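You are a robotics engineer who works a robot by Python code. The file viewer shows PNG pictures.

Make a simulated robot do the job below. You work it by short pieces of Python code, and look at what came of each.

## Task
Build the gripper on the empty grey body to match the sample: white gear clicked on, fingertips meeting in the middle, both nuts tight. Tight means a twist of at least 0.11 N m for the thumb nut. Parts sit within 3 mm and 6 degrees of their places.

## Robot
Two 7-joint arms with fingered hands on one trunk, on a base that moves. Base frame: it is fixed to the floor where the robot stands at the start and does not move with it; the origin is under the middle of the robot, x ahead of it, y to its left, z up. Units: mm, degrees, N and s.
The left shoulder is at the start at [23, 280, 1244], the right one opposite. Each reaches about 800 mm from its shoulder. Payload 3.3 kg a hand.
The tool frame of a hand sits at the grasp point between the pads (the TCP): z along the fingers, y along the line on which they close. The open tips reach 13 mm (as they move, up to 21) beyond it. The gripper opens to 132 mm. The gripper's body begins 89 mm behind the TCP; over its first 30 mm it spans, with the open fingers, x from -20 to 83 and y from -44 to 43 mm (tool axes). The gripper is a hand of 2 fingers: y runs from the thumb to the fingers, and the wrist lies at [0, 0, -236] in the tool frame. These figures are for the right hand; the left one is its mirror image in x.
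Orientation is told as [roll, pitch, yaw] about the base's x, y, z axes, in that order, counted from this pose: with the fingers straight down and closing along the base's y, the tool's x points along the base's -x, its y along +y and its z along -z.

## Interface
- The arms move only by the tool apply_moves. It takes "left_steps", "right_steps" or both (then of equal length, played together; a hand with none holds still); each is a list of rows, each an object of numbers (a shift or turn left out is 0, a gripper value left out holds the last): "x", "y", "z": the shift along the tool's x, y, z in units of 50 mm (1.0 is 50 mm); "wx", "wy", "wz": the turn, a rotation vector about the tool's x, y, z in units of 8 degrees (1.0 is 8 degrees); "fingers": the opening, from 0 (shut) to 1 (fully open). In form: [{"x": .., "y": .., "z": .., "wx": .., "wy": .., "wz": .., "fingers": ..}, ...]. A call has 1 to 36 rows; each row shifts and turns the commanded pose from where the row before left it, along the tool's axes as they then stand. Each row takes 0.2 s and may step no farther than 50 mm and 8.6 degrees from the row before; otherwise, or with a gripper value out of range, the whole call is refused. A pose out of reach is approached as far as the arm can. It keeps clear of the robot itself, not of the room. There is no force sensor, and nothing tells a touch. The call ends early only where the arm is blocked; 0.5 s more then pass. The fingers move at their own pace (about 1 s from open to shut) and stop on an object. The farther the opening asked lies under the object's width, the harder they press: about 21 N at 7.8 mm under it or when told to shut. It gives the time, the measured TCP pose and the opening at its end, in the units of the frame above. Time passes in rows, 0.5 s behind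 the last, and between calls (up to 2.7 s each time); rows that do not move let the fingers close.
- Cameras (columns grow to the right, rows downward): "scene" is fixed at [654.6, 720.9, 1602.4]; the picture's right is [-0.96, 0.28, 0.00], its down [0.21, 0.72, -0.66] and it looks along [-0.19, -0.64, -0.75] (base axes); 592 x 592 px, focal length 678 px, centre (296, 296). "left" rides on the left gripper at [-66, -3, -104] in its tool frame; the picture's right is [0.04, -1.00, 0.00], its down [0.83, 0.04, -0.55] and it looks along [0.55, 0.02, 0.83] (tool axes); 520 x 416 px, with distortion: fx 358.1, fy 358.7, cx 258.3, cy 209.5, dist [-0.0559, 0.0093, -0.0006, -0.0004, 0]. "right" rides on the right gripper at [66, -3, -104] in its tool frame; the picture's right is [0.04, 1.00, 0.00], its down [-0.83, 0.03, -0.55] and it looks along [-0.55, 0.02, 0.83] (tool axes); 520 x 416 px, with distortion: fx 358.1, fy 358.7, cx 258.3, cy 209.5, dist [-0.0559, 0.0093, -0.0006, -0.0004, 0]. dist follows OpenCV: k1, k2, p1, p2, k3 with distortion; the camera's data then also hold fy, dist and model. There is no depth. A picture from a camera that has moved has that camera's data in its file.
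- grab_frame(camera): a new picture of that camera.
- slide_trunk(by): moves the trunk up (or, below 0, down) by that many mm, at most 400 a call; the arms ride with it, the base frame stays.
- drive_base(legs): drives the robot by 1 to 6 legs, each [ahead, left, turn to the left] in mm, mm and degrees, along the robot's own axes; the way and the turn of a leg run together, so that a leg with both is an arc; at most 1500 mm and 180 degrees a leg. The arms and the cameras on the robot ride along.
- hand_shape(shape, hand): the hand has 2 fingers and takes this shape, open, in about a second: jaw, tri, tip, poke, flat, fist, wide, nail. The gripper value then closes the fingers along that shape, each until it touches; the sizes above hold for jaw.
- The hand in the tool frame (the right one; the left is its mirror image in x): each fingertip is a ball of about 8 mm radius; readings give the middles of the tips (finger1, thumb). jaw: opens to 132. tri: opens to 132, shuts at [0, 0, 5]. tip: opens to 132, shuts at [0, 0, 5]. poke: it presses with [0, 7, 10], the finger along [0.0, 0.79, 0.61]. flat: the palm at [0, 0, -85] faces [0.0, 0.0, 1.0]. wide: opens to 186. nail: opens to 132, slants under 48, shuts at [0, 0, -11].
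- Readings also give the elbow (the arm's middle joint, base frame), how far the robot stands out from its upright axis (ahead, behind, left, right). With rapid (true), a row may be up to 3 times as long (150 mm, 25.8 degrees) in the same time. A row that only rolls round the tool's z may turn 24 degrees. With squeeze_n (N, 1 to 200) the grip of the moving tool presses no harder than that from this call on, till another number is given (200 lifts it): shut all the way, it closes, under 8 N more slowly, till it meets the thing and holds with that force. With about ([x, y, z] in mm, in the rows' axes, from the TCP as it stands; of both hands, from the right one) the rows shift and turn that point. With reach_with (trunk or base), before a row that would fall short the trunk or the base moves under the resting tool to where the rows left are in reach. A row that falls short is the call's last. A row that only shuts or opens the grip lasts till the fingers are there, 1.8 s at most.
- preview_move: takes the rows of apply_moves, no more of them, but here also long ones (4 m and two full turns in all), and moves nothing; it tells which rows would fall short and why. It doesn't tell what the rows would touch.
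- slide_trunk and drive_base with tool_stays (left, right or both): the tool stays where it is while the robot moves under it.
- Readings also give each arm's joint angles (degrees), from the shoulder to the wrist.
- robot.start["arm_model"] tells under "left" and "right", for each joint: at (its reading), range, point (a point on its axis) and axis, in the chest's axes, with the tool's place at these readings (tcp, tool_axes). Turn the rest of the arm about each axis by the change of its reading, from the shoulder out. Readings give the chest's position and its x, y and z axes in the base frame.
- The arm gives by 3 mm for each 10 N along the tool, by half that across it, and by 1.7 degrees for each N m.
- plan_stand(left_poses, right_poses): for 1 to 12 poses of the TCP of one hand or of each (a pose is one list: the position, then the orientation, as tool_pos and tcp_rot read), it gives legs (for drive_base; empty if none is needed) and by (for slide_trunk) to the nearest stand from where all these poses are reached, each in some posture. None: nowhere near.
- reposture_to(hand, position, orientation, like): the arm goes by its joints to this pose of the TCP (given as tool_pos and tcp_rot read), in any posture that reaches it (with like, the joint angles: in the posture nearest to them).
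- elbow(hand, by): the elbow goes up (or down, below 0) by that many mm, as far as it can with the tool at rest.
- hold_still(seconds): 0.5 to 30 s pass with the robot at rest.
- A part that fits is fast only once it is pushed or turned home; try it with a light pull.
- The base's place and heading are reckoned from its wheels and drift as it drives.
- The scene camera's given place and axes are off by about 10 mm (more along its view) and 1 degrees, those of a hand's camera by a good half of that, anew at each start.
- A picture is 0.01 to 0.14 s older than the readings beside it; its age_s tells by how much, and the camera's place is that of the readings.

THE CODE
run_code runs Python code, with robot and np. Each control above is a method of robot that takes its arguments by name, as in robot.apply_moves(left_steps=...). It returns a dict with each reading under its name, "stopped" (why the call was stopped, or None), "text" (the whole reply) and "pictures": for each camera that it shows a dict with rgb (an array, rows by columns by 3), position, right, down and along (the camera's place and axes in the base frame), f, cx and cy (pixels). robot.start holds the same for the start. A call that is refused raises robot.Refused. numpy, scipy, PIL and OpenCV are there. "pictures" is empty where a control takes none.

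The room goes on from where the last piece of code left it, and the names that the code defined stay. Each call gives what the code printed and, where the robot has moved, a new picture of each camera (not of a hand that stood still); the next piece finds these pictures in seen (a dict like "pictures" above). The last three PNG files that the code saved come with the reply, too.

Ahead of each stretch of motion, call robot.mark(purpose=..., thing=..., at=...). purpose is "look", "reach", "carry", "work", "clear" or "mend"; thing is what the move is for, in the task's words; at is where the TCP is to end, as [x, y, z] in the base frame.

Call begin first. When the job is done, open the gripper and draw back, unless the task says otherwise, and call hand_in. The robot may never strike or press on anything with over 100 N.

Request:
begin()

```text
The code runs in /workdir/runs/start0.
t: 0.0
left_tool_pos: [333.5, 239.1, 1163.6]
left_tcp_rot: [0.0, 0.0, 0.2]
left_grip_width: 132.0
left_shape: jaw
left_fingertips: [[0.3, 74.0, 4.5], [-0.3, -75.0, 4.8]]
left_joint angles: [143.5, 30.1, -110.3, 109.7, -83.7, 44.4, -106.1]
left_elbow: [192.5, 403.6, 1448.7]
right_tool_pos: [398.9, -92.7, 1120.5]
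right_tcp_rot: [-0.1, -0.1, -0.1]
right_grip_width: 131.5
right_shape: jaw
right_fingertips: [[0.3, 73.8, 5.0], [0.3, -74.0, 5.0]]
right_joint angles: [127.8, 1.2, -106.4, 77.9, -83.7, 39.1, 73.5]
right_elbow: [259.7, -257.3, 1413.5]
trunk travel left (down, up): [-525.0, 236.0]
robot x, y, heading: [-0.4, -1.1, -0.0]
stands out: [445.0, 280.0, 471.0, 338.0]
chest position: [7.5, 1.1, 1242.8]
chest axes: [[0.9998, 0.0, -0.0182], [0.0, 1.0, -0.0009], [0.0182, 0.0009, 0.9998]]
at 0 s; pictures: scene, right, left
```

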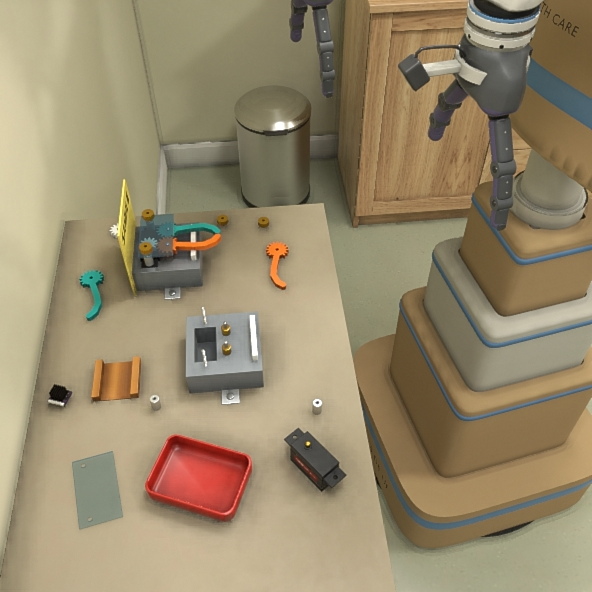

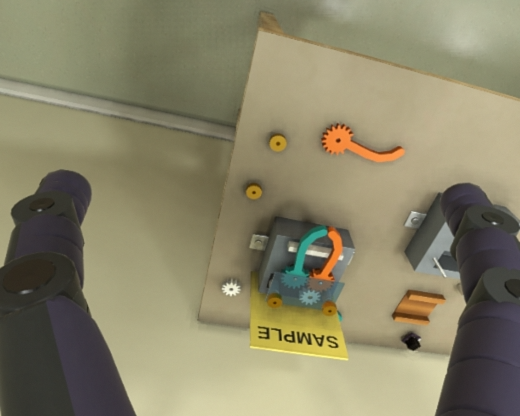

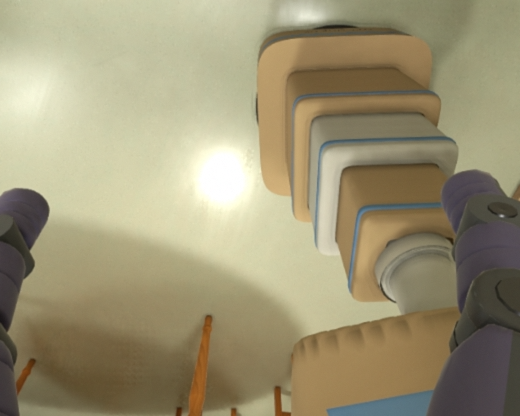

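```python
import numpy as np, cv2
from PIL import Image
print(robot.start.keys())
P=robot.start['pictures']
for k,v in P.items():
    print(k,{a:(b if a!='rgb' else b.shape) for a,b in v.items()})
print(robot.start['arm_model'])
def crop(rgb,x0,y0,x1,y1,s,name):
    im=Image.fromarray(np.asarray(rgb).astype(np.uint8)).crop((x0,y0,x1,y1)).resize((int((x1-x0)*s),int((y1-y0)*s)),Image.BICUBIC)
    im.save(name)
crop(P['scene']['rgb'],60,170,310,330,4,'a.png')
crop(P['scene']['rgb'],30,290,360,550,3.3,'b.png')
crop(P['right']['rgb'],200,110,480,380,4,'c.png')
print([m for m in dir(robot) if not m.startswith('_')])
```

```text
dict_keys(['stopped', 'text', 't', 'left_tool_pos', 'left_tcp_rot', 'left_grip_width', 'left_shape', 'left_fingertips', 'left_joint angles', 'left_elbow', 'right_tool_pos', 'right_tcp_rot', 'right_grip_width', 'right_shape', 'right_fingertips', 'right_joint angles', 'right_elbow', 'trunk travel left (down, up)', 'robot x, y, heading', 'stands out', 'chest position', 'chest axes', 'pictures', 'arm_model'])
scene {'position': array([ 654.6,  720.9, 1602.4]), 'right': array([-0.9595,  0.2817,  0.    ]), 'down': array([ 0.2105,  0.7172, -0.6643]), 'along': array([-0.1871, -0.6374, -0.7475]), 'f': 678.2, 'cx': 296.0, 'cy': 296.0, 'age_s': 0.022, 'rgb': (592, 592, 3)}
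right {'position': array([ 332.4,  -94.9, 1225.4]), 'right': array([-0.0405,  0.9992, -0.0018]), 'down': array([0.8334, 0.0348, 0.5517]), 'along': array([ 0.5513,  0.0207, -0.8341]), 'f': 358.1, 'cx': 258.3, 'cy': 209.5, 'fy': 358.7, 'dist': array([-0.0559,  0.0093, -0.0006, -0.0004,  0.    ]), 'model': 'radial', 'age_s': 0.044, 'rgb': (416, 520, 3)}
left {'position': array([ 398.1,  235.8, 1267. ]), 'right': array([-4.000e-02, -9.992e-01, -3.000e-04]), 'down': array([-0.8319,  0.0331,  0.5538]), 'along': array([-0.5533,  0.0224, -0.8326]), 'f': 358.1, 'cx': 258.3, 'cy': 209.5, 'fy': 358.7, 'dist': array([-0.0559,  0.0093, -0.0006, -0.0004,  0.    ]), 'model': 'radial', 'age_s': 0.024, 'rgb': (416, 520, 3)}
{'left': {'at': [143.47, 30.15, -110.31, 109.73, -83.67, 44.45, -106.13], 'range': [[-66.0, 170.0], [-23.0, 147.0], [-147.0, 147.0], [2.0, 144.0], [-84.0, 84.0], [-115.0, 115.0], [-172.0, 172.0]], 'point': [[15.5, 213.1, 1.1], [15.5, 279.1, 1.2], [60.3, 323.0, 62.1], [180.5, 402.2, 209.1], [269.4, 223.1, 215.0], [318.0, 237.0, 165.5], [319.2, 237.1, 110.5]], 'axis': [[0.0, -1.0, -0.0009], [-0.8057, -0.0005, 0.5924], [-0.5122, -0.5016, -0.6971], [0.6524, 0.3007, -0.6957], [-0.6708, -0.1983, -0.7147], [-0.2787, 0.9604, -0.0049], [-0.021, -0.001, 0.9998]], 'slides': [False, False, False, False, False, False, False], 'tcp': [323.0, 237.2, -70.8], 'tool_axes': [[-0.9998, -0.001, -0.021], [-0.001, 1.0, 0.001], [0.021, 0.001, -0.9998]]}, 'right': {'at': [127.77, 1.17, -106.44, 77.9, -83.74, 39.07, 73.46], 'range': [[-66.0, 170.0], [-23.0, 147.0], [-147.0, 147.0], [2.0, 144.0], [-84.0, 84.0], [-115.0, 115.0], [-172.0, 172.0]], 'point': [[15.5, -215.2, 0.7], [15.5, -281.3, 0.7], [84.4, -283.1, 54.4], [250.4, -260.2, 173.9], [340.5, -81.7, 177.0], [384.4, -94.3, 122.9], [385.5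, -94.3, 67.9]], 'axis': [[0.0, -1.0, -0.0009], [0.6153, 0.0007, -0.7883], [0.7881, -0.0209, 0.6152], [-0.5856, 0.2823, 0.7598], [0.7309, -0.2214, 0.6456], [0.2846, 0.9586, 0.0066], [0.021, 0.0007, -0.9998]], 'slides': [False, False, False, False, False, False, False], 'tcp': [389.4, -94.2, -113.4], 'tool_axes': [[-0.9998, 0.0, -0.021], [0.0, 1.0, 0.0007], [0.021, 0.0007, -0.9998]]}}
['Refused', 'start']
at 0 s; pictures: a.png, b.png, c.png
```

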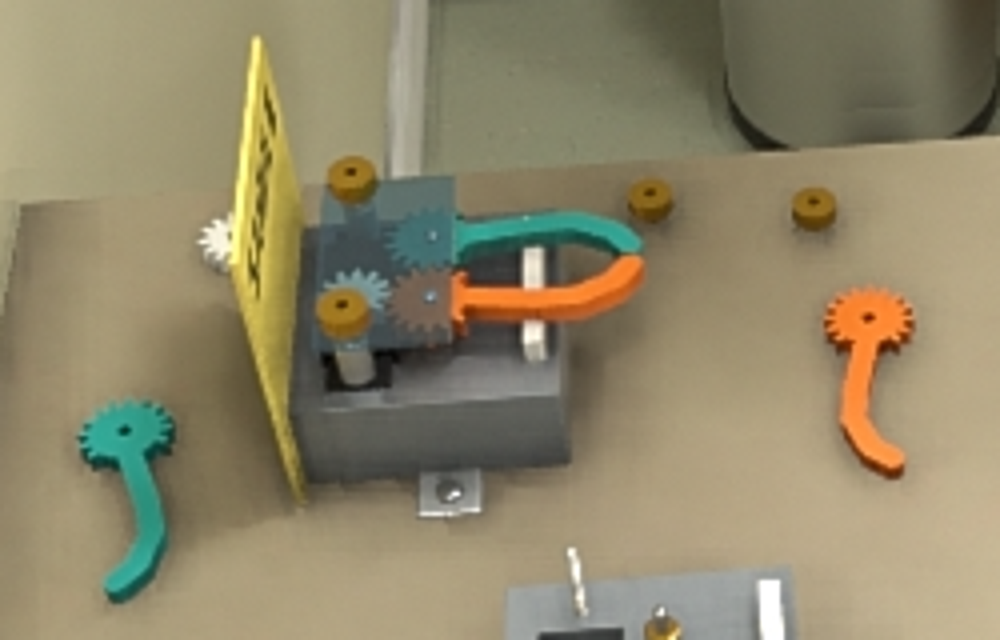

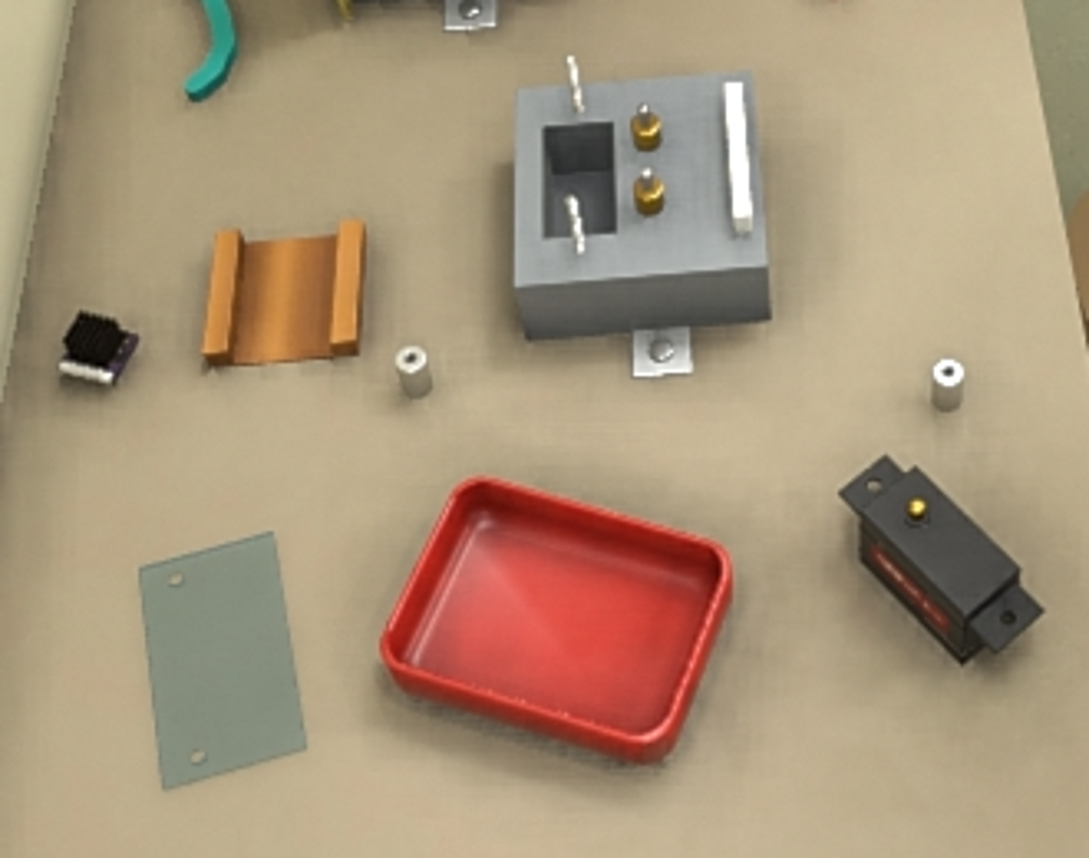

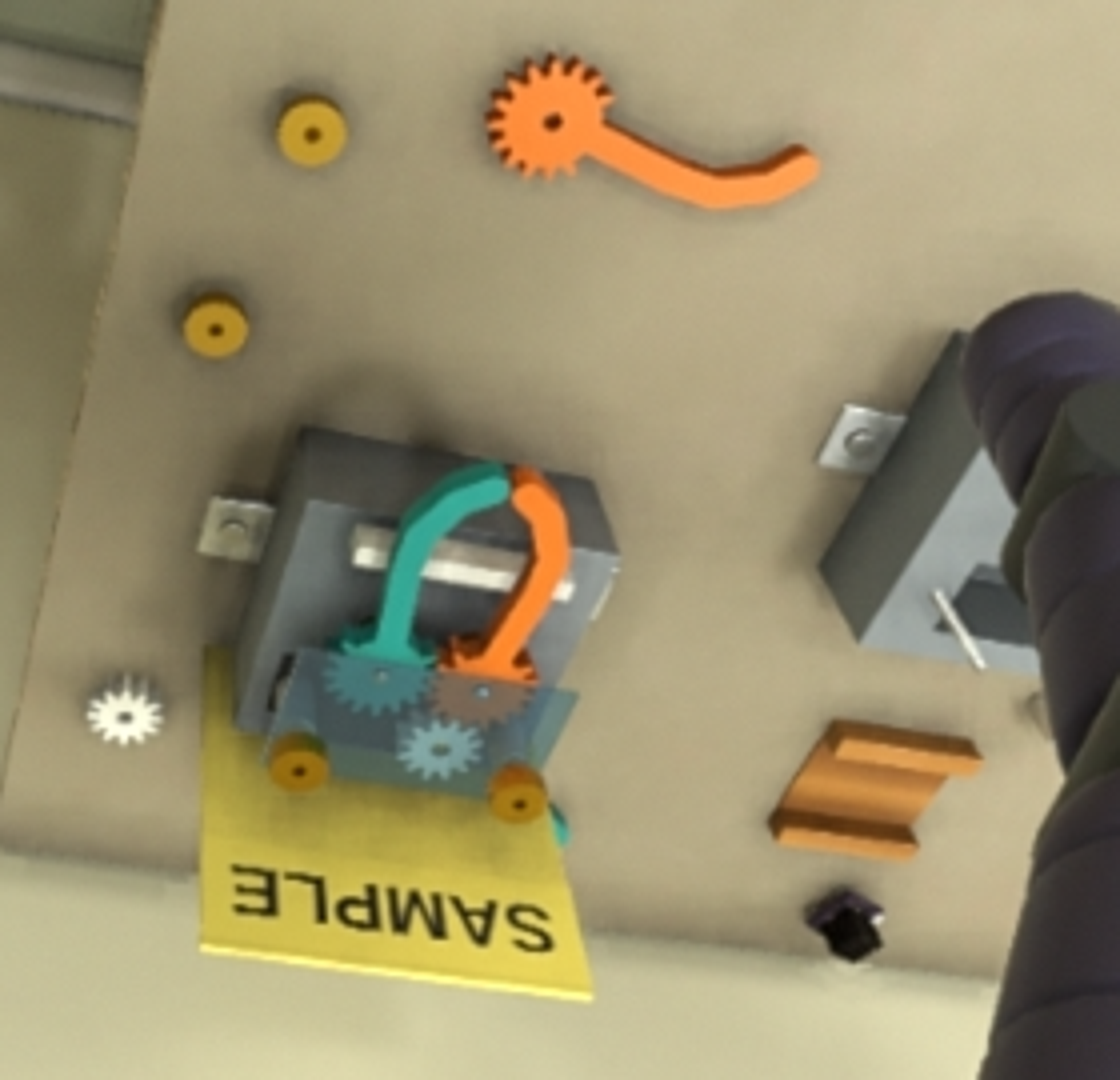

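```python
from scipy.spatial.transform import Rotation as Rot
from scipy.optimize import least_squares
np.set_printoptions(precision=2,suppress=True,linewidth=150)
def camR(c): 
    M=np.array([c['right'],c['down'],c['along']]).T
    u,s,vt=np.linalg.svd(M); return u@vt
def Kof(c): return np.array([[c['f'],0,c['cx']],[0,c.get('fy',c['f']),c['cy']],[0,0,1]])
def ray(c,uv):
    d=c.get('dist',np.zeros(5))
    p=cv2.undistortPoints(np.array([[uv]],float),Kof(c),np.array(d,float))[0,0]
    v=camR(c)@np.array([p[0],p[1],1.]); return np.array(c['position'],float),v/np.linalg.norm(v)
def proj(c,X):
    X=np.atleast_2d(np.array(X,float))
    Y=(X-c['position'])@camR(c)
    d=c.get('dist',np.zeros(5))
    p,_=cv2.projectPoints(Y,np.zeros(3),np.zeros(3),Kof(c),np.array(d,float))
    return p[:,0,:]
def onz(c,uv,z):
    o,v=ray(c,uv); return o+v*(z-o[2])/v[2]
def tri(obs):
    A=np.zeros((3,3));b=np.zeros(3)
    for c,uv in obs:
        o,v=ray(c,uv);M=np.eye(3)-np.outer(v,v);A+=M;b+=M@o
    X=np.linalg.solve(A,b)
    return X,[float(np.linalg.norm(np.cross(X-ray(c,uv)[0],ray(c,uv)[1]))) for c,uv in obs]
S0=P['scene'];R0=P['right']
def fa(x,y): return (60+x/4-.5,170+y/4-.5)
def fb(x,y): return (30+x/3.3-.5,290+y/3.3-.5)
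def fc(x,y): return (200+x/4-.5,110+y/4-.5)
pairs={'nutA':(fa(815,202),fc(312,134)),'nutB':(fa(651,194),fc(215,330)),'orange':(fa(868,317),fc(553,122)),
'orangetip':(fa(893,458),fc(806,164)),'snut1':(fa(351,173),fc(299,771)),'snut2':(fa(343,305),fc(519,803)),
'spin1':(fa(432,236),fc(381,677)),'spin2':(fa(431,296),fc(482,692)),'gear':(fa(224,240),fc(125,717)),
'stud1':(fb(572,59),fc(981,665)),'tablecorner':((324,203),(259,28)),'tablecorner2':((65,221),(199,320)),'sign':(fa(257,37),fc(203,947))}
for k,(a,b) in pairs.items():
    print(k,*tri([(S0,a),(R0,b)]))
```

```text
nutA [478.19 -69.02 876.39] [1.204735656480611, 1.2047356564805964]
nutB [539.25 -92.51 875.75] [0.7439786789904361, 0.7439786789902738]
orange [474.04  -5.31 871.15] [1.3685884704208915, 1.3685884704207558]
orangetip [483.97  66.29 868.59] [1.2106366411490501, 1.2106366411490106]
snut1 [651.81 -64.1  937.83] [0.48544559042320307, 0.4854455904233014]
snut2 [664.5    2.98 936.52] [0.2726926768649691, 0.2726926768651149]
spin1 [628.37 -40.77 921.5 ] [0.03238278692812249, 0.03238278692814576]
spin2 [633.87 -10.09 920.84] [0.13002579588825797, 0.13002579588810695]
gear [ 705.1  -119.99  868.01] [1.2048868021444794, 1.2048868021445125]
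stud1 [609.4  130.85 929.22] [0.9661553003810778, 0.9661553003812333]
tablecorner [370.05 -92.31 866.38] [2.3767607947998006, 2.376760794799909]
tablecorner2 [ 781.67 -169.73  862.28] [1.2642366386381438, 1.264236638638339]
sign [673.53 -91.18 983.94] [1.5324065740397124, 1.5324065740398982]
at 0 s; pictures: none, as the robot has not moved
```

```python
ZT=862
for k,(uv,z) in {'teal':(fa(125,431),ZT+7),'tealtip':(fa(117,584),ZT+7),'spacer1':(fb(412,357),ZT+20),'spacer1base':(fb(416,388),ZT),'spacer2':(fb(948,371),ZT+20),'spacer2base':(fb(947,400),ZT),
 'servoshaft':(fb(917,507),ZT+45),'servoh1':(fb(874,485),ZT+30),'servoh2':(fb(1008,617),ZT+30),
 'cov1':(fb(139,568),ZT+2),'cov2':(fb(273,532),ZT+2),'cov3':(fb(306,748),ZT+2),'cov4':(fb(164,788),ZT+2),'covh1':(fb(176,579),ZT+2),'covh2':(fb(197,757),ZT+2),
 'body_b1':(fb(527,338),ZT),'body_b2':(fb(771,320),ZT),'body_t1':(fb(517,287),ZT+35),'body_t2':(fb(768,265),ZT+35),'body_t3':(fb(752,72),ZT+35),'body_t4':(fb(518,89),ZT+35),
 'stud1':(fb(572,59),929),'stud2':(fb(572,199),929),'stud1b':(fb(579,109),ZT+35),'stud2b':(fb(580,250),ZT+35),'pin1':(fb(644,106),920),'pin2':(fb(646,171),920),
 'pock1':(fb(543,126),ZT+35),'pock2':(fb(613,122),ZT+35),'pock3':(fb(616,232),ZT+35),'pock4':(fb(542,237),ZT+35),'tray':(fb(556,620),ZT+10),'brown':(fb(286,295),ZT+5),'drv':(fb(96,345),ZT+10),
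 'tableedge':((394,591),ZT),'tableedge2':((0,585),ZT)}.items():
    print(k,onz(S0,uv,z))
crop(S0['rgb'],170,295,280,410,9,'a.png')
crop(S0['rgb'],270,390,360,500,9,'b.png')
crop(S0['rgb'],100,195,230,305,8,'c.png')
```

```text
teal [752.62 -25.94 869.  ]
tealtip [761.9   48.47 869.  ]
spacer1 [692.75 220.24 882.  ]
spacer1base [694.43 220.89 862.  ]
spacer2 [499.2  283.57 882.  ]
spacer2base [499.2  283.82 862.  ]
servoshaft [531.73 348.81 907.  ]
servoh1 [541.29 327.97 892.  ]
servoh2 [511.48 390.11 892.  ]
cov1 [802.12 270.05 864.  ]
cov2 [753.91 269.07 864.  ]
cov3 [752.03 355.4  864.  ]
cov4 [799.8  356.03 864.  ]
covh1 [789.6  278.28 864.  ]
covh2 [788.14 348.13 864.  ]
body_b1 [649.11 210.27 862.  ]
body_b2 [554.94 229.09 862.  ]
body_t1 [648.84 210.47 897.  ]
body_t2 [554.42 227.52 897.  ]
body_t3 [536.44 131.37 897.  ]
body_t4 [630.89 113.18 897.  ]
stud1 [608.64 131.44 929.  ]
stud2 [622.11 199.81 929.  ]
stud1b [608.94 130.69 897.  ]
stud2b [622.39 200.19 897.  ]
pin1 [585.51 155.66 920.  ]
pin2 [591.72 187.6  920.  ]
pock1 [624.67 135.35 897.  ]
pock2 [597.04 141.29 897.  ]
pock3 [607.26 195.68 897.  ]
pock4 [635.33 189.94 897.  ]
tray [660.81 336.97 872.  ]
brown [737.17 166.76 867.  ]
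drv [809.77 173.38 872.  ]
tableedge [487.3 517.5 862. ]
tableedge2 [885.49 394.22 862.  ]
at 0 s; pictures: a.png, b.png, c.png
```

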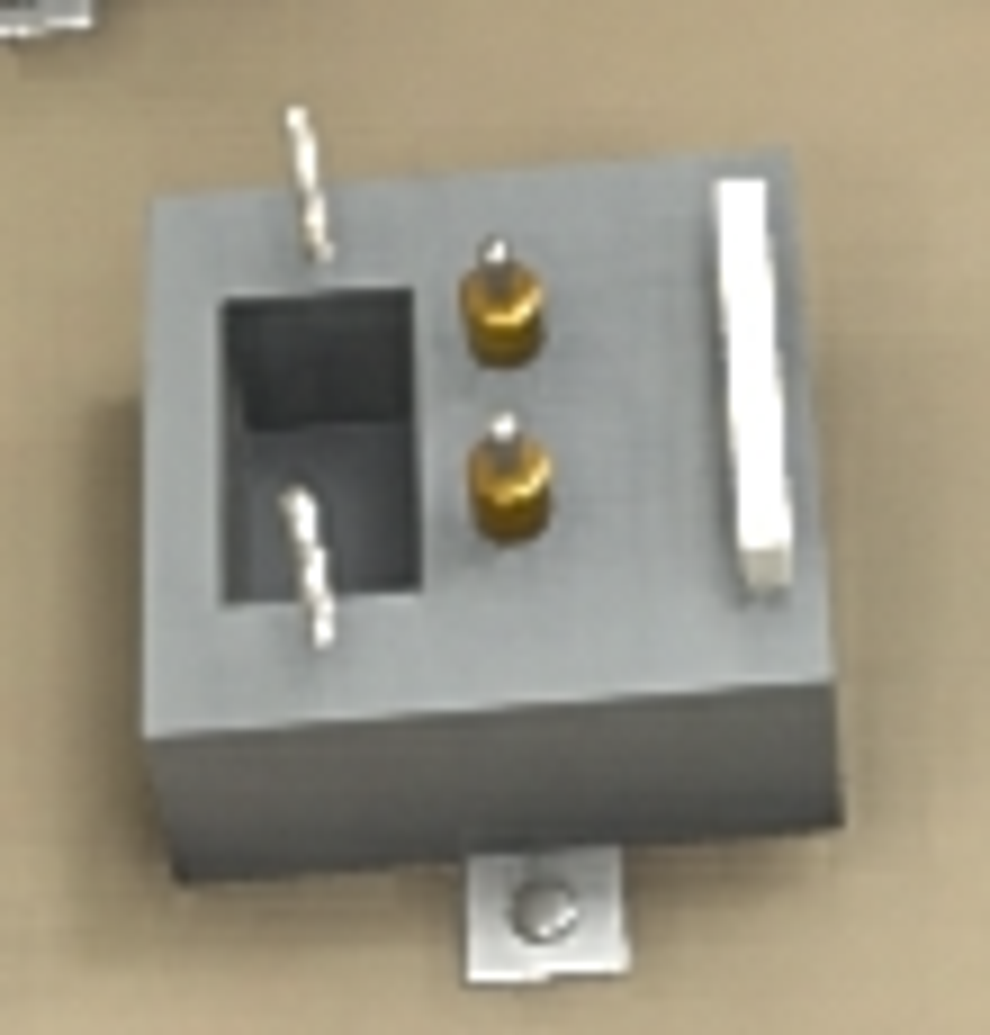

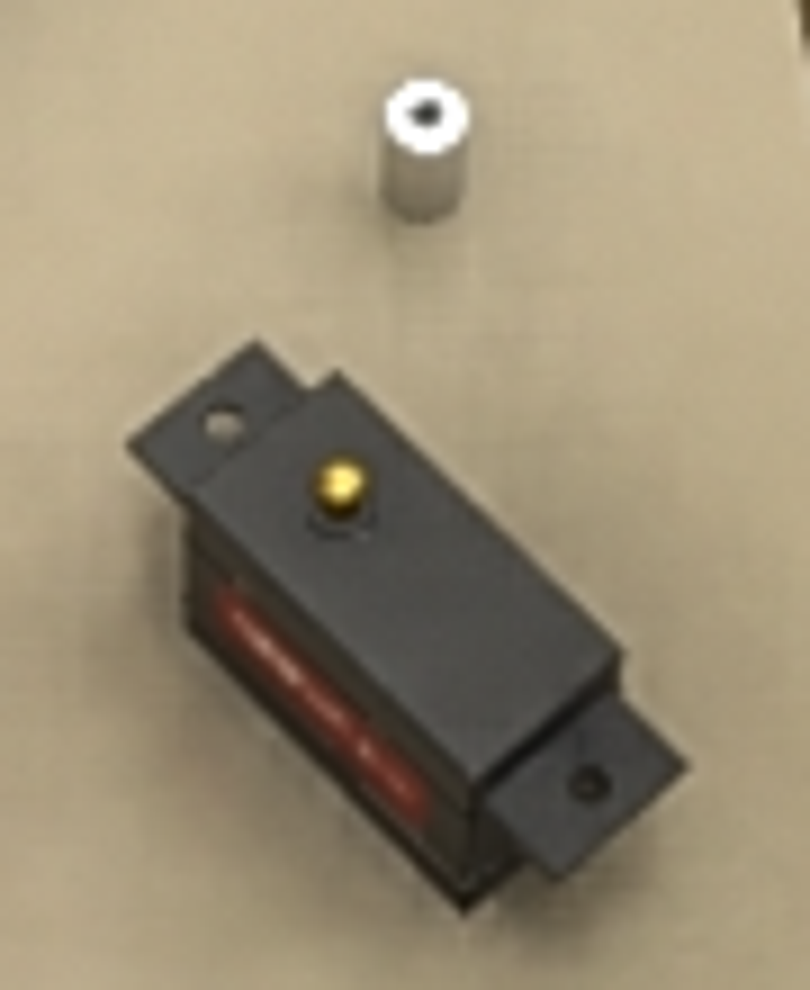

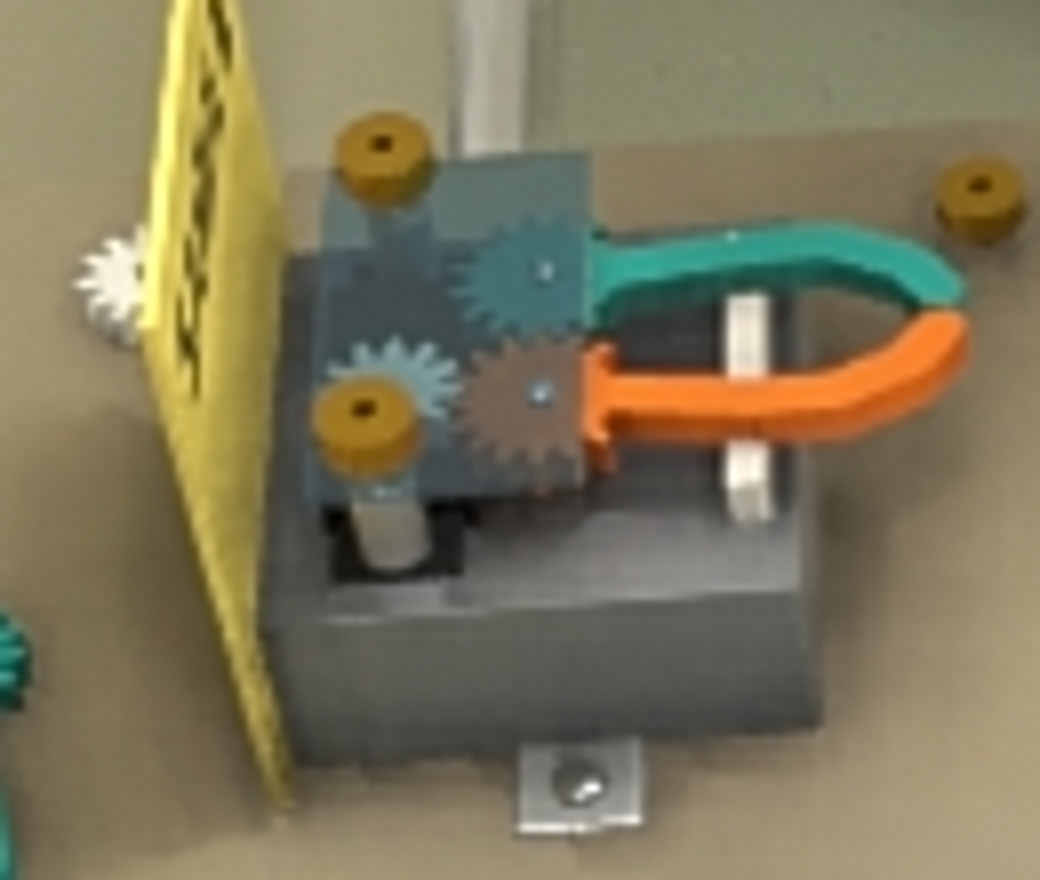

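```python
L0=P['left']
for k,(a,b) in {'box3_top_FL':((495,257),(356,207)),'box2_top_FL':((476,345),(321,141)),'box1_top_FL':((466,420),(297,98)),'box1_top_FR':((402,297),(301,212)),'base_FL':((420,520),(265,42))}.items():
    print(k,*tri([(S0,a),(L0,b)]))
for z in (0,100,150,200,250):
    print(z,'base',onz(S0,(356,355),z),onz(S0,(415,545),z),onz(S0,(590,505),z), onz(L0,(262,45),z),onz(L0,(262,185),z))
print('wall floor corner',onz(S0,(163,168),0),onz(S0,(338,156),0),onz(S0,(161,215),0), 'R wall', onz(R0,(2,80),0),onz(R0,(235,128),0),onz(R0,(2,92),100),onz(R0,(235,140),100))
print('leg', [onz(R0,(262,13),z) for z in (0,400,800)],[onz(R0,(281,32),z) for z in (0,400,800)])
print('cab',onz(S0,(353,228),0),onz(S0,(470,215),0),'bin',onz(S0,(275,195),0))
AM=robot.start['arm_model']
def fk(h,q,full=False):
    m=AM[h];T=np.eye(4);pts=[]
    for i in range(7):
        a=np.array(m['axis'][i]);a/=np.linalg.norm(a);p=np.array(m['point'][i])
        pts.append(T[:3,:3]@p+T[:3,3])
        R=Rot.from_rotvec(a*np.radians(q[i]-m['at'][i])).as_matrix()
        A=np.eye(4);A[:3,:3]=R;A[:3,3]=p-R@p;T=T@A
    p=T[:3,:3]@np.array(m['tcp'])+T[:3,3];R=T[:3,:3]@np.array(m['tool_axes']).T
    return (p,R,pts) if full else (p,R)
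R00=np.diag([-1.,1,-1])
def rpy2R(r): return Rot.from_euler('xyz',r,degrees=True).as_matrix()@R00
def R2rpy(R): return Rot.from_matrix(R@R00.T).as_euler('xyz',degrees=True)
print(fk('left',[0]*7,True)); print(fk('right',[0]*7,True))
crop(S0['rgb'],300,150,592,592,2.2,'a.png')
crop(R0['rgb'],200,0,400,120,5,'b.png')
```

```text
box3_top_FL [167.04 127.56 901.91] [10.553653170778555, 10.553653170778576]
box2_top_FL [160.28 137.42 693.96] [6.513456594032473, 6.513456594032493]
box1_top_FL [163.37 163.23 492.64] [5.67154854718798, 5.671548547187987]
box1_top_FR [ 333.32  234.1  1050.88] [70.61463960649739, 70.61463960649742]
base_FL [242.78 225.54 233.32] [3.2581975586305467, 3.2581975586305925]
0 base [ 149.78 -373.72    0.  ] [204.96 196.15   0.  ] [-251.09  225.68    0.  ] [202.61 231.75   0.  ] [-325.21  250.08    0.  ]
100 base [ 181.29 -305.4   100.  ] [233.02 228.9  100.  ] [-194.57  256.59  100.  ] [218.04 232.07 100.  ] [-268.12  248.95  100.  ]
150 base [ 197.04 -271.25  150.  ] [247.05 245.27 150.  ] [-166.31  272.04  150.  ] [225.75 232.23 150.  ] [-239.58  248.39  150.  ]
200 base [ 212.79 -237.09  200.  ] [261.08 261.65 200.  ] [-138.05  287.49  200.  ] [233.47 232.39 200.  ] [-211.04  247.83  200.  ]
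250 base [ 228.54 -202.94  250.  ] [275.11 278.02 250.  ] [-109.79  302.94  250.  ] [241.18 232.55 250.  ] [-182.49  247.26  250.  ]
wall floor corner [  554.96 -1411.85     0.  ] [ -106.76 -1295.43     0.  ] [  603.6  -1147.68     0.  ] R wall [ 651.57 -958.03    0.  ] [ 797.31 -161.72    0.  ] [ 663.2  -900.35  100.  ] [ 801.36 -156.02  100.  ]
leg [array([426.02, -81.98,   0.  ]), array([395.46, -86.2 , 400.  ]), array([364.9 , -90.41, 800.  ])] [array([476.86, -20.3 ,   0.  ]), array([429.71, -44.65, 400.  ]), array([382.55, -69.  , 800.  ])]
cab [ -25.24 -892.72    0.  ] [-444.88 -839.91   -0.  ] bin [  188.22 -1139.41     0.  ]
(array([  18.27,  279.83, -795.19]), array([[-0.,  1.,  0.],
       [ 1.,  0.,  0.],
       [ 0.,  0., -1.]]), [array([ 15.5, 213.1,   1.1]), array([ 15.52, 279.1 ,   1.13]), array([ 15.8 , 279.23, -86.3 ]), array([  44.89,  279.45, -289.97]), array([  17.29,  279.59, -488.09]), array([  17.57,  279.61, -558.84]), array([  17.71,  279.64, -613.85])])
(array([  18.43, -280.61, -795.74]), array([[-0.,  1.,  0.],
       [ 1., -0.,  0.],
       [ 0.,  0., -1.]]), [array([  15.5, -215.2,    0.7]), array([  15.55, -281.3 ,    0.6 ]), array([  15.8 , -281.19,  -86.77]), array([  44.84, -281.04, -290.53]), array([  17.23, -280.83, -488.59]), array([  17.55, -280.81, -559.39]), array([  17.79, -280.7 , -614.4 ])])
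at 0 s; pictures: a.png, b.png
```

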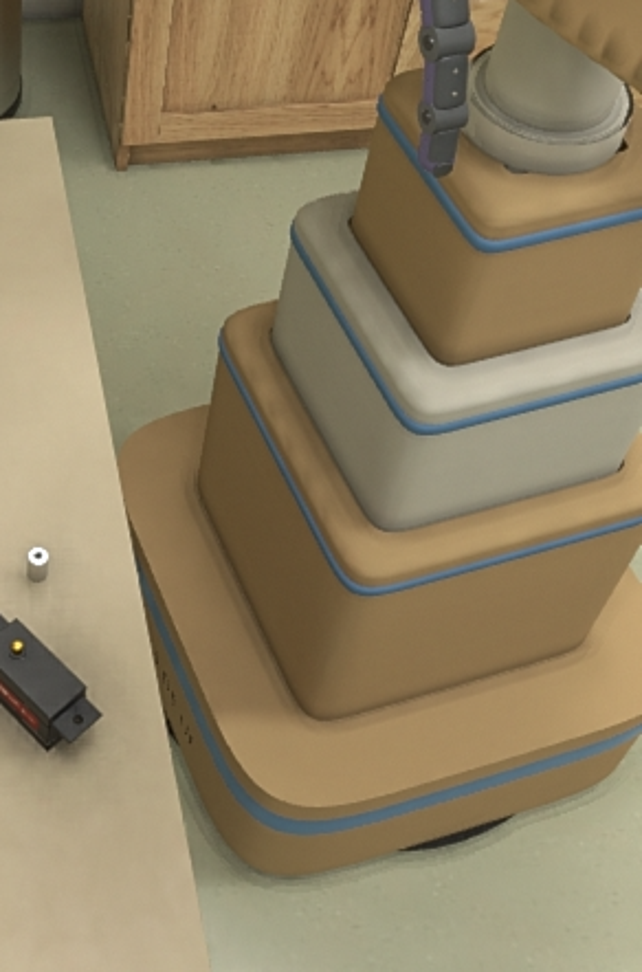

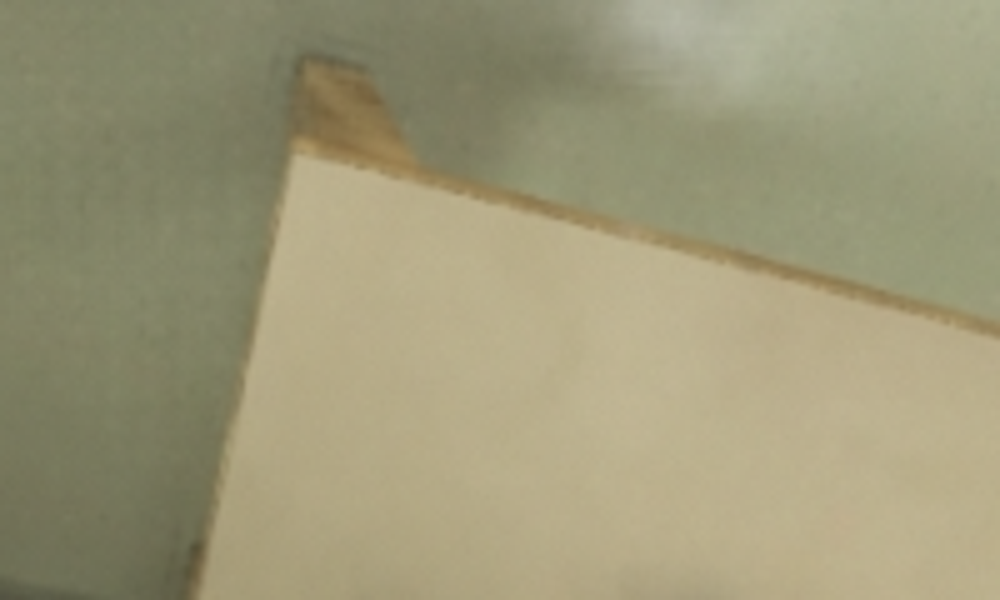

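```python
O=np.array([615.4,165.6]);TH=-11.0
def rz(a): a=np.radians(a);return np.array([[np.cos(a),-np.sin(a)],[np.sin(a),np.cos(a)]])
def uv2w(u,v): return O+rz(TH)@np.array([u,v])
def w2uv(p): return rz(-TH)@(np.array(p[:2])-O)
AX={h:np.array([np.array(a)/np.linalg.norm(a) for a in AM[h]['axis']]) for h in AM}
PT={h:np.array(AM[h]['point']) for h in AM}
def rod(a,t):
    K=np.array([[0,-a[2],a[1]],[a[2],0,-a[0]],[-a[1],a[0],0]]);return np.eye(3)+np.sin(t)*K+(1-np.cos(t))*K@K
def fkj(h,q):
    R=np.eye(3);t=np.zeros(3);ps=[];as_=[]
    for i in range(7):
        ps.append(R@PT[h][i]+t);as_.append(R@AX[h][i])
        Ri=rod(AX[h][i],np.radians(q[i]-AM[h]['at'][i]))
        t=t+R@(PT[h][i]-Ri@PT[h][i]);R=R@Ri
    p=R@np.array(AM[h]['tcp'])+t;Rt=R@np.array(AM[h]['tool_axes']).T
    J=np.array([np.r_[np.cross(a,p-pp),a*200] for a,pp in zip(as_,ps)]).T*np.pi/180
    return p,Rt,J,ps
def ik(h,p,R,q0,it=80):
    rg=np.array(AM[h]['range']);q=np.array(q0,float);mid=rg.mean(1);hw=(rg[:,1]-rg[:,0])/2
    for k in range(it):
        pp,RR,J,ps=fkj(h,q)
        e=np.r_[p-pp,200*Rot.from_matrix(R@RR.T).as_rotvec()]
        Jp=J.T@np.linalg.inv(J@J.T+0.05*np.eye(6))
        g=-((q-mid)/hw)**7*(8 if k<it-15 else 0)
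        dq=Jp@e+(np.eye(7)-Jp@J)@g
        dq*=min(1,15/np.abs(dq).max()) if np.abs(dq).max()>0 else 1
        q=np.clip(q+dq,rg[:,0],rg[:,1])
    return q,np.linalg.norm(e),np.min(np.minimum(q-rg[:,0],rg[:,1]-q)),ps[3]
tasks={'servo':(-118,172,902,-53),'servoP':(0,0,912,90),'servoPh':(0,0,980,90),'gear':(142,-263,873,128),'gearP':(0,14,920,125),'or':(-106,-170,871,83),'orP':(-50,18,920,180),
'teal':(173,-140,871,104),'tealh':(173,-140,1010,104),'tealP':(-50,-18,920,180),'sp1':(66,68,880,90),'sp2':(-136,94,880,90),'cov':(131,174,870,101),'covP':(-12,0,930,90),'nutA':(-90,-257,876,90),'nutB':(-26,-268,876,90),'nut1':(0,-35,940,90),'nut2':(0,35,940,90)}
q0=robot.start['right_joint angles']
def evalstand(cu,cv,hd,dz,verbose=False):
    out={}
    for k,(u,v,z,ps) in tasks.items():
        r=rz(-hd)@np.array([u-cu,v-cv]);p=np.array([r[0]-7.5,r[1],z-1243-dz])
        q,e,m,el=ik('right',p,rpy2R([0,0,ps-hd]),q0)
        out[k]=(q,e,m,el,r)
        if verbose: print(k,r.round(),q.round(),round(e,1),round(m),el.round())
    return out
for st in [(-425,120,22,0),(-425,120,22,-60),(-430,170,30,0)]:
    print(st);evalstand(*st,verbose=True)
```

```text
(-425, 120, 22, 0)
servo [304. -67.] [ 89.   2. -98. 102. -82.  -2. 172.] 11.6 0 [ 308. -264.   -5.]
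servoP [ 349. -270.] [ 103.   38. -117.  114.  -69.    3.    6.] 0.0 15 [ 258. -439.   45.]
servoPh [ 349. -270.] [ 117.   37. -119.  117.  -70.   14.    9.] 0.0 14 [ 241. -438.  101.]
gear [ 382. -568.] [  91.   60. -113.   60.  -71.   11. -104.] 0.0 13 [ 186. -519.   -7.]
gearP [ 354. -257.] [ 105.   35. -117.  113.  -69.    4.  -27.] 0.0 15 [ 264. -427.   53.]
or [ 187. -388.] [  86.   79. -110.  142.  -76.  -19.    0.] 0.0 2 [  97. -562.  -14.]
orP [ 309. -235.] [ 105.   33. -116.  125.  -68.    1.  -69.] 0.0 16 [ 268. -418.   58.]
teal [ 457. -465.] [  90.   41. -114.   52.  -71.   15.  -68.] 0.0 13 [ 253. -451.  -10.]
tealh [ 457. -465.] [ 115.   39. -131.   60.  -79.   29.  -65.] 0.0 5 [ 241. -447.   86.]
tealP [ 296. -268.] [ 106.   41. -117.  129.  -70.   -1.  -73.] 0.0 14 [ 248. -451.   54.]
sp1 [ 436. -232.] [  95.   22. -115.   82.  -68.    8.   -8.] 0.0 16 [ 295. -367.   13.]
sp2 [ 258. -132.] [  98.    9. -116.  124.  -65.   -7.   43.] 0.0 19 [ 306. -304.   29.]
cov [ 536. -158.] [  88.  -14. -147.   24.  -44.   55.  -14.] 72.8 0 [ 294. -197.  -31.]
covP [ 338. -266.] [ 107.   38. -117.  118.  -69.    4.   10.] 0.0 15 [ 254. -439.   62.]
nutA [ 169. -475.] [ 66.  98. -88. 132. -71. -12. -36.] 0.0 12 [   3. -574.    7.]
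nutB [ 225. -509.] [ 79.  91. -96. 116. -75.  -7. -45.] 0.0 9 [  36. -573.   -6.]
nut1 [ 336. -303.] [ 110.   45. -118.  119.  -71.    6.    4.] 0.0 13 [ 231. -468.   65.]
nut2 [ 362. -238.] [ 108.   31. -117.  111.  -68.    9.   10.] 0.0 16 [ 269. -408.   71.]
(-425, 120, 22, -60)
servo [304. -67.] [ 98.   3. -93. 106. -84.   7. 172.] 23.7 0 [ 305. -267.   40.]
servoP [ 349. -270.] [ 115.   37. -119.  117.  -70.   12.    9.] 0.0 14 [ 244. -439.   95.]
servoPh [ 349. -270.] [ 128.   36. -120.  117.  -71.   24.    9.] 0.0 13 [ 219. -434.  144.]
gear [ 382. -568.] [ 105.   60. -121.   64.  -77.   15. -103.] 0.0 7 [ 179. -522.   30.]
gearP [ 354. -257.] [ 116.   35. -118.  116.  -70.   14.  -25.] 0.0 14 [ 248. -426.  102.]
or [ 187. -388.] [ 114.   81. -119.  144.  -84.   -3.    8.] 36.3 0 [  86. -565.   17.]
orP [ 309. -235.] [ 117.   33. -116.  128.  -68.   12.  -67.] 0.0 16 [ 249. -420.  109.]
teal [ 457. -465.] [ 101.   42. -121.   59.  -74.   19.  -65.] 0.0 10 [ 247. -457.   33.]
tealh [ 457. -465.] [ 123.   33. -140.   55.  -82.   39.  -70.] 0.0 2 [ 240. -425.  121.]
tealP [ 296. -268.] [ 119.   41. -117.  132.  -70.   11.  -70.] 0.0 12 [ 229. -453.  104.]
sp1 [ 436. -232.] [ 105.   22. -118.   87.  -69.   16.   -4.] 0.0 15 [ 288. -369.   63.]
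sp2 [ 258. -132.] [ 110.   11. -112.  129.  -64.    4.   48.] 0.0 15 [ 293. -309.   90.]
cov [ 536. -158.] [  96.  -13. -147.   29.  -53.   56.  -21.] 34.3 0 [ 297. -201.    8.]
covP [ 338. -266.] [ 119.   37. -118.  121.  -70.   15.   12.] 0.0 14 [ 237. -439.  110.]
nutA [ 169. -475.] [ 32. 107. -47. 138. -71.  -0. -31.] 0.0 6 [  -4. -566.   66.]
nutB [ 225. -509.] [ 70.  93. -72. 120. -84.   0. -41.] 29.4 0 [  27. -574.    6.]
nut1 [ 336. -303.] [ 123.   44. -121.  121.  -72.   16.    6.] 0.0 12 [ 214. -466.  111.]
nut2 [ 362. -238.] [ 119.   30. -118.  113.  -69.   18.   12.] 0.0 15 [ 252. -407.  119.]
(-430, 170, 30, 0)
servo [ 271. -154.] [ 89.  19. -99. 125. -83.  -6. 172.] 59.0 0 [ 300. -349.   -6.]
servoP [ 287. -362.] [ 105.   61. -118.  127.  -74.   -3.    4.] 0.0 10 [ 176. -524.   32.]
servoPh [ 287. -362.] [ 124.   60. -123.  131.  -77.   10.    8.] 0.0 7 [ 161. -522.   81.]
gear [ 279. -661.] [  88.   78. -108.   60.  -73.   10. -115.] 0.0 11 [ 104. -560.  -11.]
gearP [ 294. -350.] [ 107.   58. -119.  127.  -74.   -1.  -28.] 0.0 10 [ 188. -514.   40.]
or [ 111. -456.] [ 56. 107. -91. 142. -61. -19. -23.] 0.0 2 [ -32. -568.   31.]
orP [ 253. -322.] [ 107.   55. -119.  139.  -73.   -4.  -69.] 0.0 5 [ 198. -506.   44.]
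teal [ 367. -570.] [  90.   63. -111.   64.  -72.    9.  -72.] 0.0 12 [ 170. -530.   -8.]
tealh [ 367. -570.] [ 125.   60. -135.   69.  -84.   20.  -71.] 0.3 0 [ 160. -524.   79.]
tealP [ 235. -353.] [ 109.   64. -120.  142.  -76.   -5.  -75.] 0.0 2 [ 160. -533.   35.]
sp1 [ 379. -336.] [  96.   45. -114.  101.  -70.    1.   -6.] 0.0 14 [ 239. -470.   13.]
sp2 [ 217. -213.] [  97.   24. -120.  141.  -67.  -16.   53.] 0.0 3 [ 291. -377.   22.]
cov [ 488. -277.] [  91.   19. -115.   57.  -69.   14.  -30.] 0.0 15 [ 300. -351.   -7.]
covP [ 277. -356.] [ 111.   61. -120.  132.  -75.   -0.    8.] 0.0 9 [ 173. -524.   45.]
nutA [  81. -540.] [ 60. 119. -97. 127. -55.  -7. -55.] 0.0 17 [ -88. -549.   57.]
nutB [ 131. -581.] [ 60. 111. -90. 113. -60.  -1. -58.] 0.0 24 [ -50. -564.   38.]
nut1 [ 270. -393.] [ 115.   69. -121.  131.  -79.    2.   -0.] 0.0 5 [ 137. -544.   42.]
nut2 [ 305. -332.] [ 112.   53. -119.  127.  -73.    3.   11.] 0.0 11 [ 202. -499.   60.]
at 0 s; pictures: none, as the robot has not moved
```

```python
for k,(a,b) in {'box3_band_FL':((521,261.5),(358,210)),'box2_band_FL':((489,343),(323,144)),'box1_band_FL':((461,417),(298,100))}.items():
    X,e=tri([(S0,a),(L0,b)]);print(k,X,e)
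    print('  front edge',onz(L0,(400,{'box3_band_FL':205,'box2_band_FL':139,'box1_band_FL':94}[k]),X[2]))
print(onz(S0,(474,196),868),onz(S0,(433,257),690),onz(S0,(401,305),490))
tasks['servo']=(-118,172,902,127); 
def score(st):
    o=evalstand(*st); return min((m if e<1 else -e) for q,e,m,el,r in o.values()),min(o,key=lambda k:(o[k][2] if o[k][1]<1 else -o[k][1]))
import itertools,time
t=time.time()
for hd in (20,26,32):
  for sv in (-90,-50,-10):
    for dz in (30,80):
        cu=-192-25-(110*np.cos(np.radians(hd))+85*np.sin(np.radians(hd))+30)
        cv=sv-(23*np.sin(np.radians(hd))-280*np.cos(np.radians(hd)))
        print(hd,sv,dz,round(cu),round(cv),score((cu,cv,hd,dz)))
print(time.time()-t)
```

```text
box3_band_FL [108.54 105.04 844.35] [1.774251362934202, 1.774251362934183]
  front edge [116.8   46.02 844.35]
box2_band_FL [141.   133.22 683.65] [2.0928699640815327, 2.0928699640815465]
  front edge [148.02  -1.8  683.65]
box1_band_FL [167.05 159.9  500.47] [0.19872274801562462, 0.19872274801574977]
  front edge [172.89 -58.85 500.47]
[123.19 -35.77 868.  ] [148.98 -78.9  690.  ] [ 164.98 -138.48  490.  ]
20 -90 30 -379 165 (np.float64(2.454509791907043), 'or')
20 -90 80 -379 165 (np.float64(9.416240920896058), 'tealh')
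20 -50 30 -379 205 (np.float64(3.257124050665624), 'tealP')
20 -50 80 -379 205 (np.float64(8.358838179600696), 'tealh')
20 -10 30 -379 245 (np.float64(-8.876404246484412), 'sp2')
20 -10 80 -379 245 (np.float64(7.364432773125557), 'tealh')
26 -90 30 -383 152 (np.float64(-7.332747901697194), 'or')
26 -90 80 -383 152 (np.float64(7.400216707039164), 'tealh')
26 -50 30 -383 192 (np.float64(-12.706416265682982), 'tealP')
26 -50 80 -383 192 (np.float64(5.8900423138526605), 'tealh')
26 -10 30 -383 232 (np.float64(-30.756208860445348), 'sp2')
26 -10 80 -383 232 (np.float64(4.474790979588491), 'tealh')
32 -90 30 -385 135 (np.float64(-30.32060135821053), 'or')
32 -90 80 -385 135 (np.float64(4.096934151175219), 'tealP')
32 -50 30 -385 175 (np.float64(-45.57933210364862), 'tealP')
32 -50 80 -385 175 (np.float64(1.6690089974655393), 'tealh')
32 -10 30 -385 215 (np.float64(-50.347876293470435), 'sp2')
32 -10 80 -385 215 (np.float64(-3.083927831733249), 'tealh')
17.13992476463318
at 0 s; pictures: none, as the robot has not moved
```

```python
def family(st,u,v,z,ps,seeds=None):
    cu,cv,hd,dz=st
    r=rz(-hd)@np.array([u-cu,v-cv]);p=np.array([r[0]-7.5,r[1],z-1243-dz]);R=rpy2R([0,0,ps-hd])
    rg=np.array(AM['right']['range']);res=[]
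    for j3 in range(-145,1,12):
        def f(x):
            q=np.r_[x[:2],j3,x[2:]];pp,RR,J,_=fkj('right',q)
            return np.r_[p-pp,200*Rot.from_matrix(R@RR.T).as_rotvec()]
        q,e,m,el=ik('right',p,rpy2R([0,0,90-hd]),q0,30)
        x0=np.r_[q[:2],q[3:]];x0[-1]+=90-ps
        s=least_squares(f,x0,max_nfev=60)
        q=np.r_[s.x[:2],j3,s.x[2:]]
        ok=np.all((q[:6]>rg[:6,0])&(q[:6]<rg[:6,1]))
        if s.cost<.5 and ok: res.append((q.round(),fkj('right',q)[3][3].round()))
    return res
for st in [(-375,215,17,70),(-375,215,17,130)]:
    print(st,score(st))
    for nm,a in {'servo':(-118,172,902,-53),'servoP':(0,0,912,90)}.items():
        print(nm)
        for r in family(st,*a): print('  ',*r)
```

```text
(-375, 215, 17, 70) (np.float64(8.342095782864092), 'tealh')
servo
   [ 109.  -15. -145.  122.  -29.   -9.  191.] [ 285. -191.   71.]
   [ 100.   -5. -133.  121.  -46.  -11.  187.] [ 303. -238.   34.]
   [  91.    3. -121.  120.  -62.  -14.  184.] [ 308. -272.  -10.]
   [  81.    8. -109.  119.  -77.  -18.  181.] [ 303. -293.  -55.]
servoP
   [ 107.   39. -145.  121.  -45.   -9.   -1.] [ 250. -450.   48.]
   [ 100.   44. -133.  120.  -55.  -11.   -3.] [ 238. -470.   22.]
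   [  93.   48. -121.  120.  -64.  -12.   -5.] [ 228. -482.   -3.]
   [  85.   51. -109.  119.  -71.  -14.   -6.] [ 219. -490.  -27.]
   [ 76.  52. -97. 119. -78. -16.  -7.] [ 211. -493.  -50.]
(-375, 215, 17, 130) (np.float64(12.698199625049966), 'tealh')
servo
   [  94.  -11. -145.  112.  -35.  -14.  184.] [ 299. -209.   -3.]
   [  86.   -2. -133.  111.  -50.  -18.  178.] [ 304. -251.  -38.]
   [  77.    5. -121.  110.  -63.  -22.  173.] [ 298. -281.  -76.]
   [  69.    9. -109.  108.  -75.  -27.  169.] [ 284. -301. -113.]
servoP
   [  95.   36. -145.  112.  -39.  -13.   -5.] [ 262. -440.    0.]
   [  89.   42. -133.  111.  -49.  -15.   -9.] [ 246. -460.  -23.]
   [  82.   46. -121.  110.  -57.  -18.  -12.] [ 232. -473.  -45.]
   [  74.   48. -109.  110.  -64.  -20.  -15.] [ 219. -481.  -66.]
   [ 66.  50. -97. 109. -70. -22. -17.] [ 206. -485.  -87.]
   [ 58.  50. -85. 108. -77. -25. -19.] [ 195. -486. -108.]
   [ 50.  49. -73. 107. -83. -28. -21.] [ 184. -483. -129.]
at 0 s; pictures: none, as the robot has not moved
```

```python
tasks['tealh']=(173,-130,990,104)
for st in [(-375,270,14,110),(-385,290,17,110),(-380,310,14,110)]:
    print(st,score(st))
    for nm,a in {'servo':(-118,172,902,-53),'servoP':(0,0,912,90),'gear':tasks['gear'],'teal':tasks['teal']}.items():
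        print(nm)
        for r in family(st,*a): print('  ',*r)
```

```text
(-375, 270, 14, 110) (np.float64(-11.149572484631838), 'gear')
servo
   [  96.   -3. -145.  121.  -37.  -19.  178.] [ 306. -250.   11.]
   [  89.    6. -133.  121.  -52.  -21.  174.] [ 307. -292.  -24.]
   [  80.   13. -121.  120.  -65.  -24.  171.] [ 299. -322.  -62.]
   [  71.   17. -109.  119.  -77.  -27.  169.] [ 284. -340.  -99.]
servoP
   [  99.   45. -145.  113.  -42.  -10.  -16.] [ 235. -474.   14.]
   [  93.   50. -133.  112.  -51.  -12.  -19.] [ 220. -490.   -8.]
   [  86.   53. -121.  112.  -58.  -14.  -21.] [ 208. -500.  -28.]
   [  78.   55. -109.  111.  -65.  -17.  -23.] [ 197. -506.  -48.]
   [ 69.  57. -97. 110. -71. -19. -25.] [ 187. -509.  -67.]
   [ 61.  57. -85. 109. -77. -21. -26.] [ 178. -509.  -85.]
   [ 53.  56. -73. 109. -82. -23. -28.] [ 169. -507. -104.]
gear
teal
   [  77.   35. -145.   37.  -35.   36.  -64.] [ 252. -436.  -75.]
   [  73.   34. -133.   27.  -46.   35.  -76.] [ 253. -426.  -91.]
   [  51.   34.   -1.   16.  -51.  -62. -159.] [ 221. -443. -130.]
(-385, 290, 17, 110) (np.float64(-43.604745173641824), 'gear')
servo
   [  95.    6. -145.  125.  -39.  -23.  176.] [ 308. -294.    3.]
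   [  87.   14. -133.  125.  -53.  -25.  173.] [ 302. -333.  -31.]
   [  79.   20. -121.  124.  -66.  -27.  170.] [ 289. -360.  -66.]
   [  70.   24. -109.  123.  -77.  -29.  168.] [ 273. -377. -100.]
servoP
   [ 100.   54. -145.  113.  -44.  -11.  -21.] [ 202. -507.   10.]
   [  93.   58. -133.  113.  -52.  -13.  -24.] [ 187. -518.   -9.]
   [  85.   61. -121.  112.  -58.  -15.  -26.] [ 175. -525.  -27.]
   [  77.   63. -109.  112.  -63.  -16.  -27.] [ 165. -529.  -43.]
   [ 68.  64. -97. 111. -68. -18. -29.] [ 156. -531.  -59.]
   [ 60.  64. -85. 111. -73. -20. -30.] [ 148. -531.  -74.]
   [ 51.  63. -73. 110. -78. -22. -31.] [ 141. -530.  -90.]
   [ 43.  62. -61. 109. -83. -24. -33.] [ 134. -526. -107.]
gear
teal
   [  75.   40. -145.   34.  -33.   39.  -65.] [ 237. -455.  -80.]
   [  69.   36. -133.   20.  -45.   40.  -79.] [ 240. -438. -104.]
   [  53.   38.   -1.    7.  -47.  -58. -167.] [ 216. -461. -113.]
(-380, 310, 14, 110) (np.float64(-59.75041276026476), 'gear')
servo
   [  94.    8. -145.  126.  -39.  -24.  171.] [ 307. -303.    1.]
   [  87.   16. -133.  125.  -53.  -26.  168.] [ 300. -341.  -32.]
   [  79.   22. -121.  124.  -65.  -28.  166.] [ 287. -368.  -66.]
   [  70.   26. -109.  124.  -77.  -30.  164.] [ 271. -384.  -99.]
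servoP
   [ 100.   53. -145.  111.  -44.   -9.  -25.] [ 206. -503.   11.]
   [  93.   57. -133.  110.  -51.  -11.  -28.] [ 191. -515.   -8.]
   [  86.   60. -121.  110.  -58.  -13.  -30.] [ 180. -522.  -26.]
   [  77.   62. -109.  109.  -63.  -15.  -32.] [ 170. -526.  -43.]
   [ 69.  63. -97. 108. -68. -17. -33.] [ 161. -528.  -58.]
   [ 60.  63. -85. 108. -73. -19. -35.] [ 153. -528.  -74.]
   [ 52.  62. -73. 107. -78. -21. -36.] [ 146. -527.  -90.]
   [ 44.  61. -61. 106. -83. -23. -38.] [ 139. -524. -107.]
gear
teal
at 0 s; pictures: none, as the robot has not moved
```

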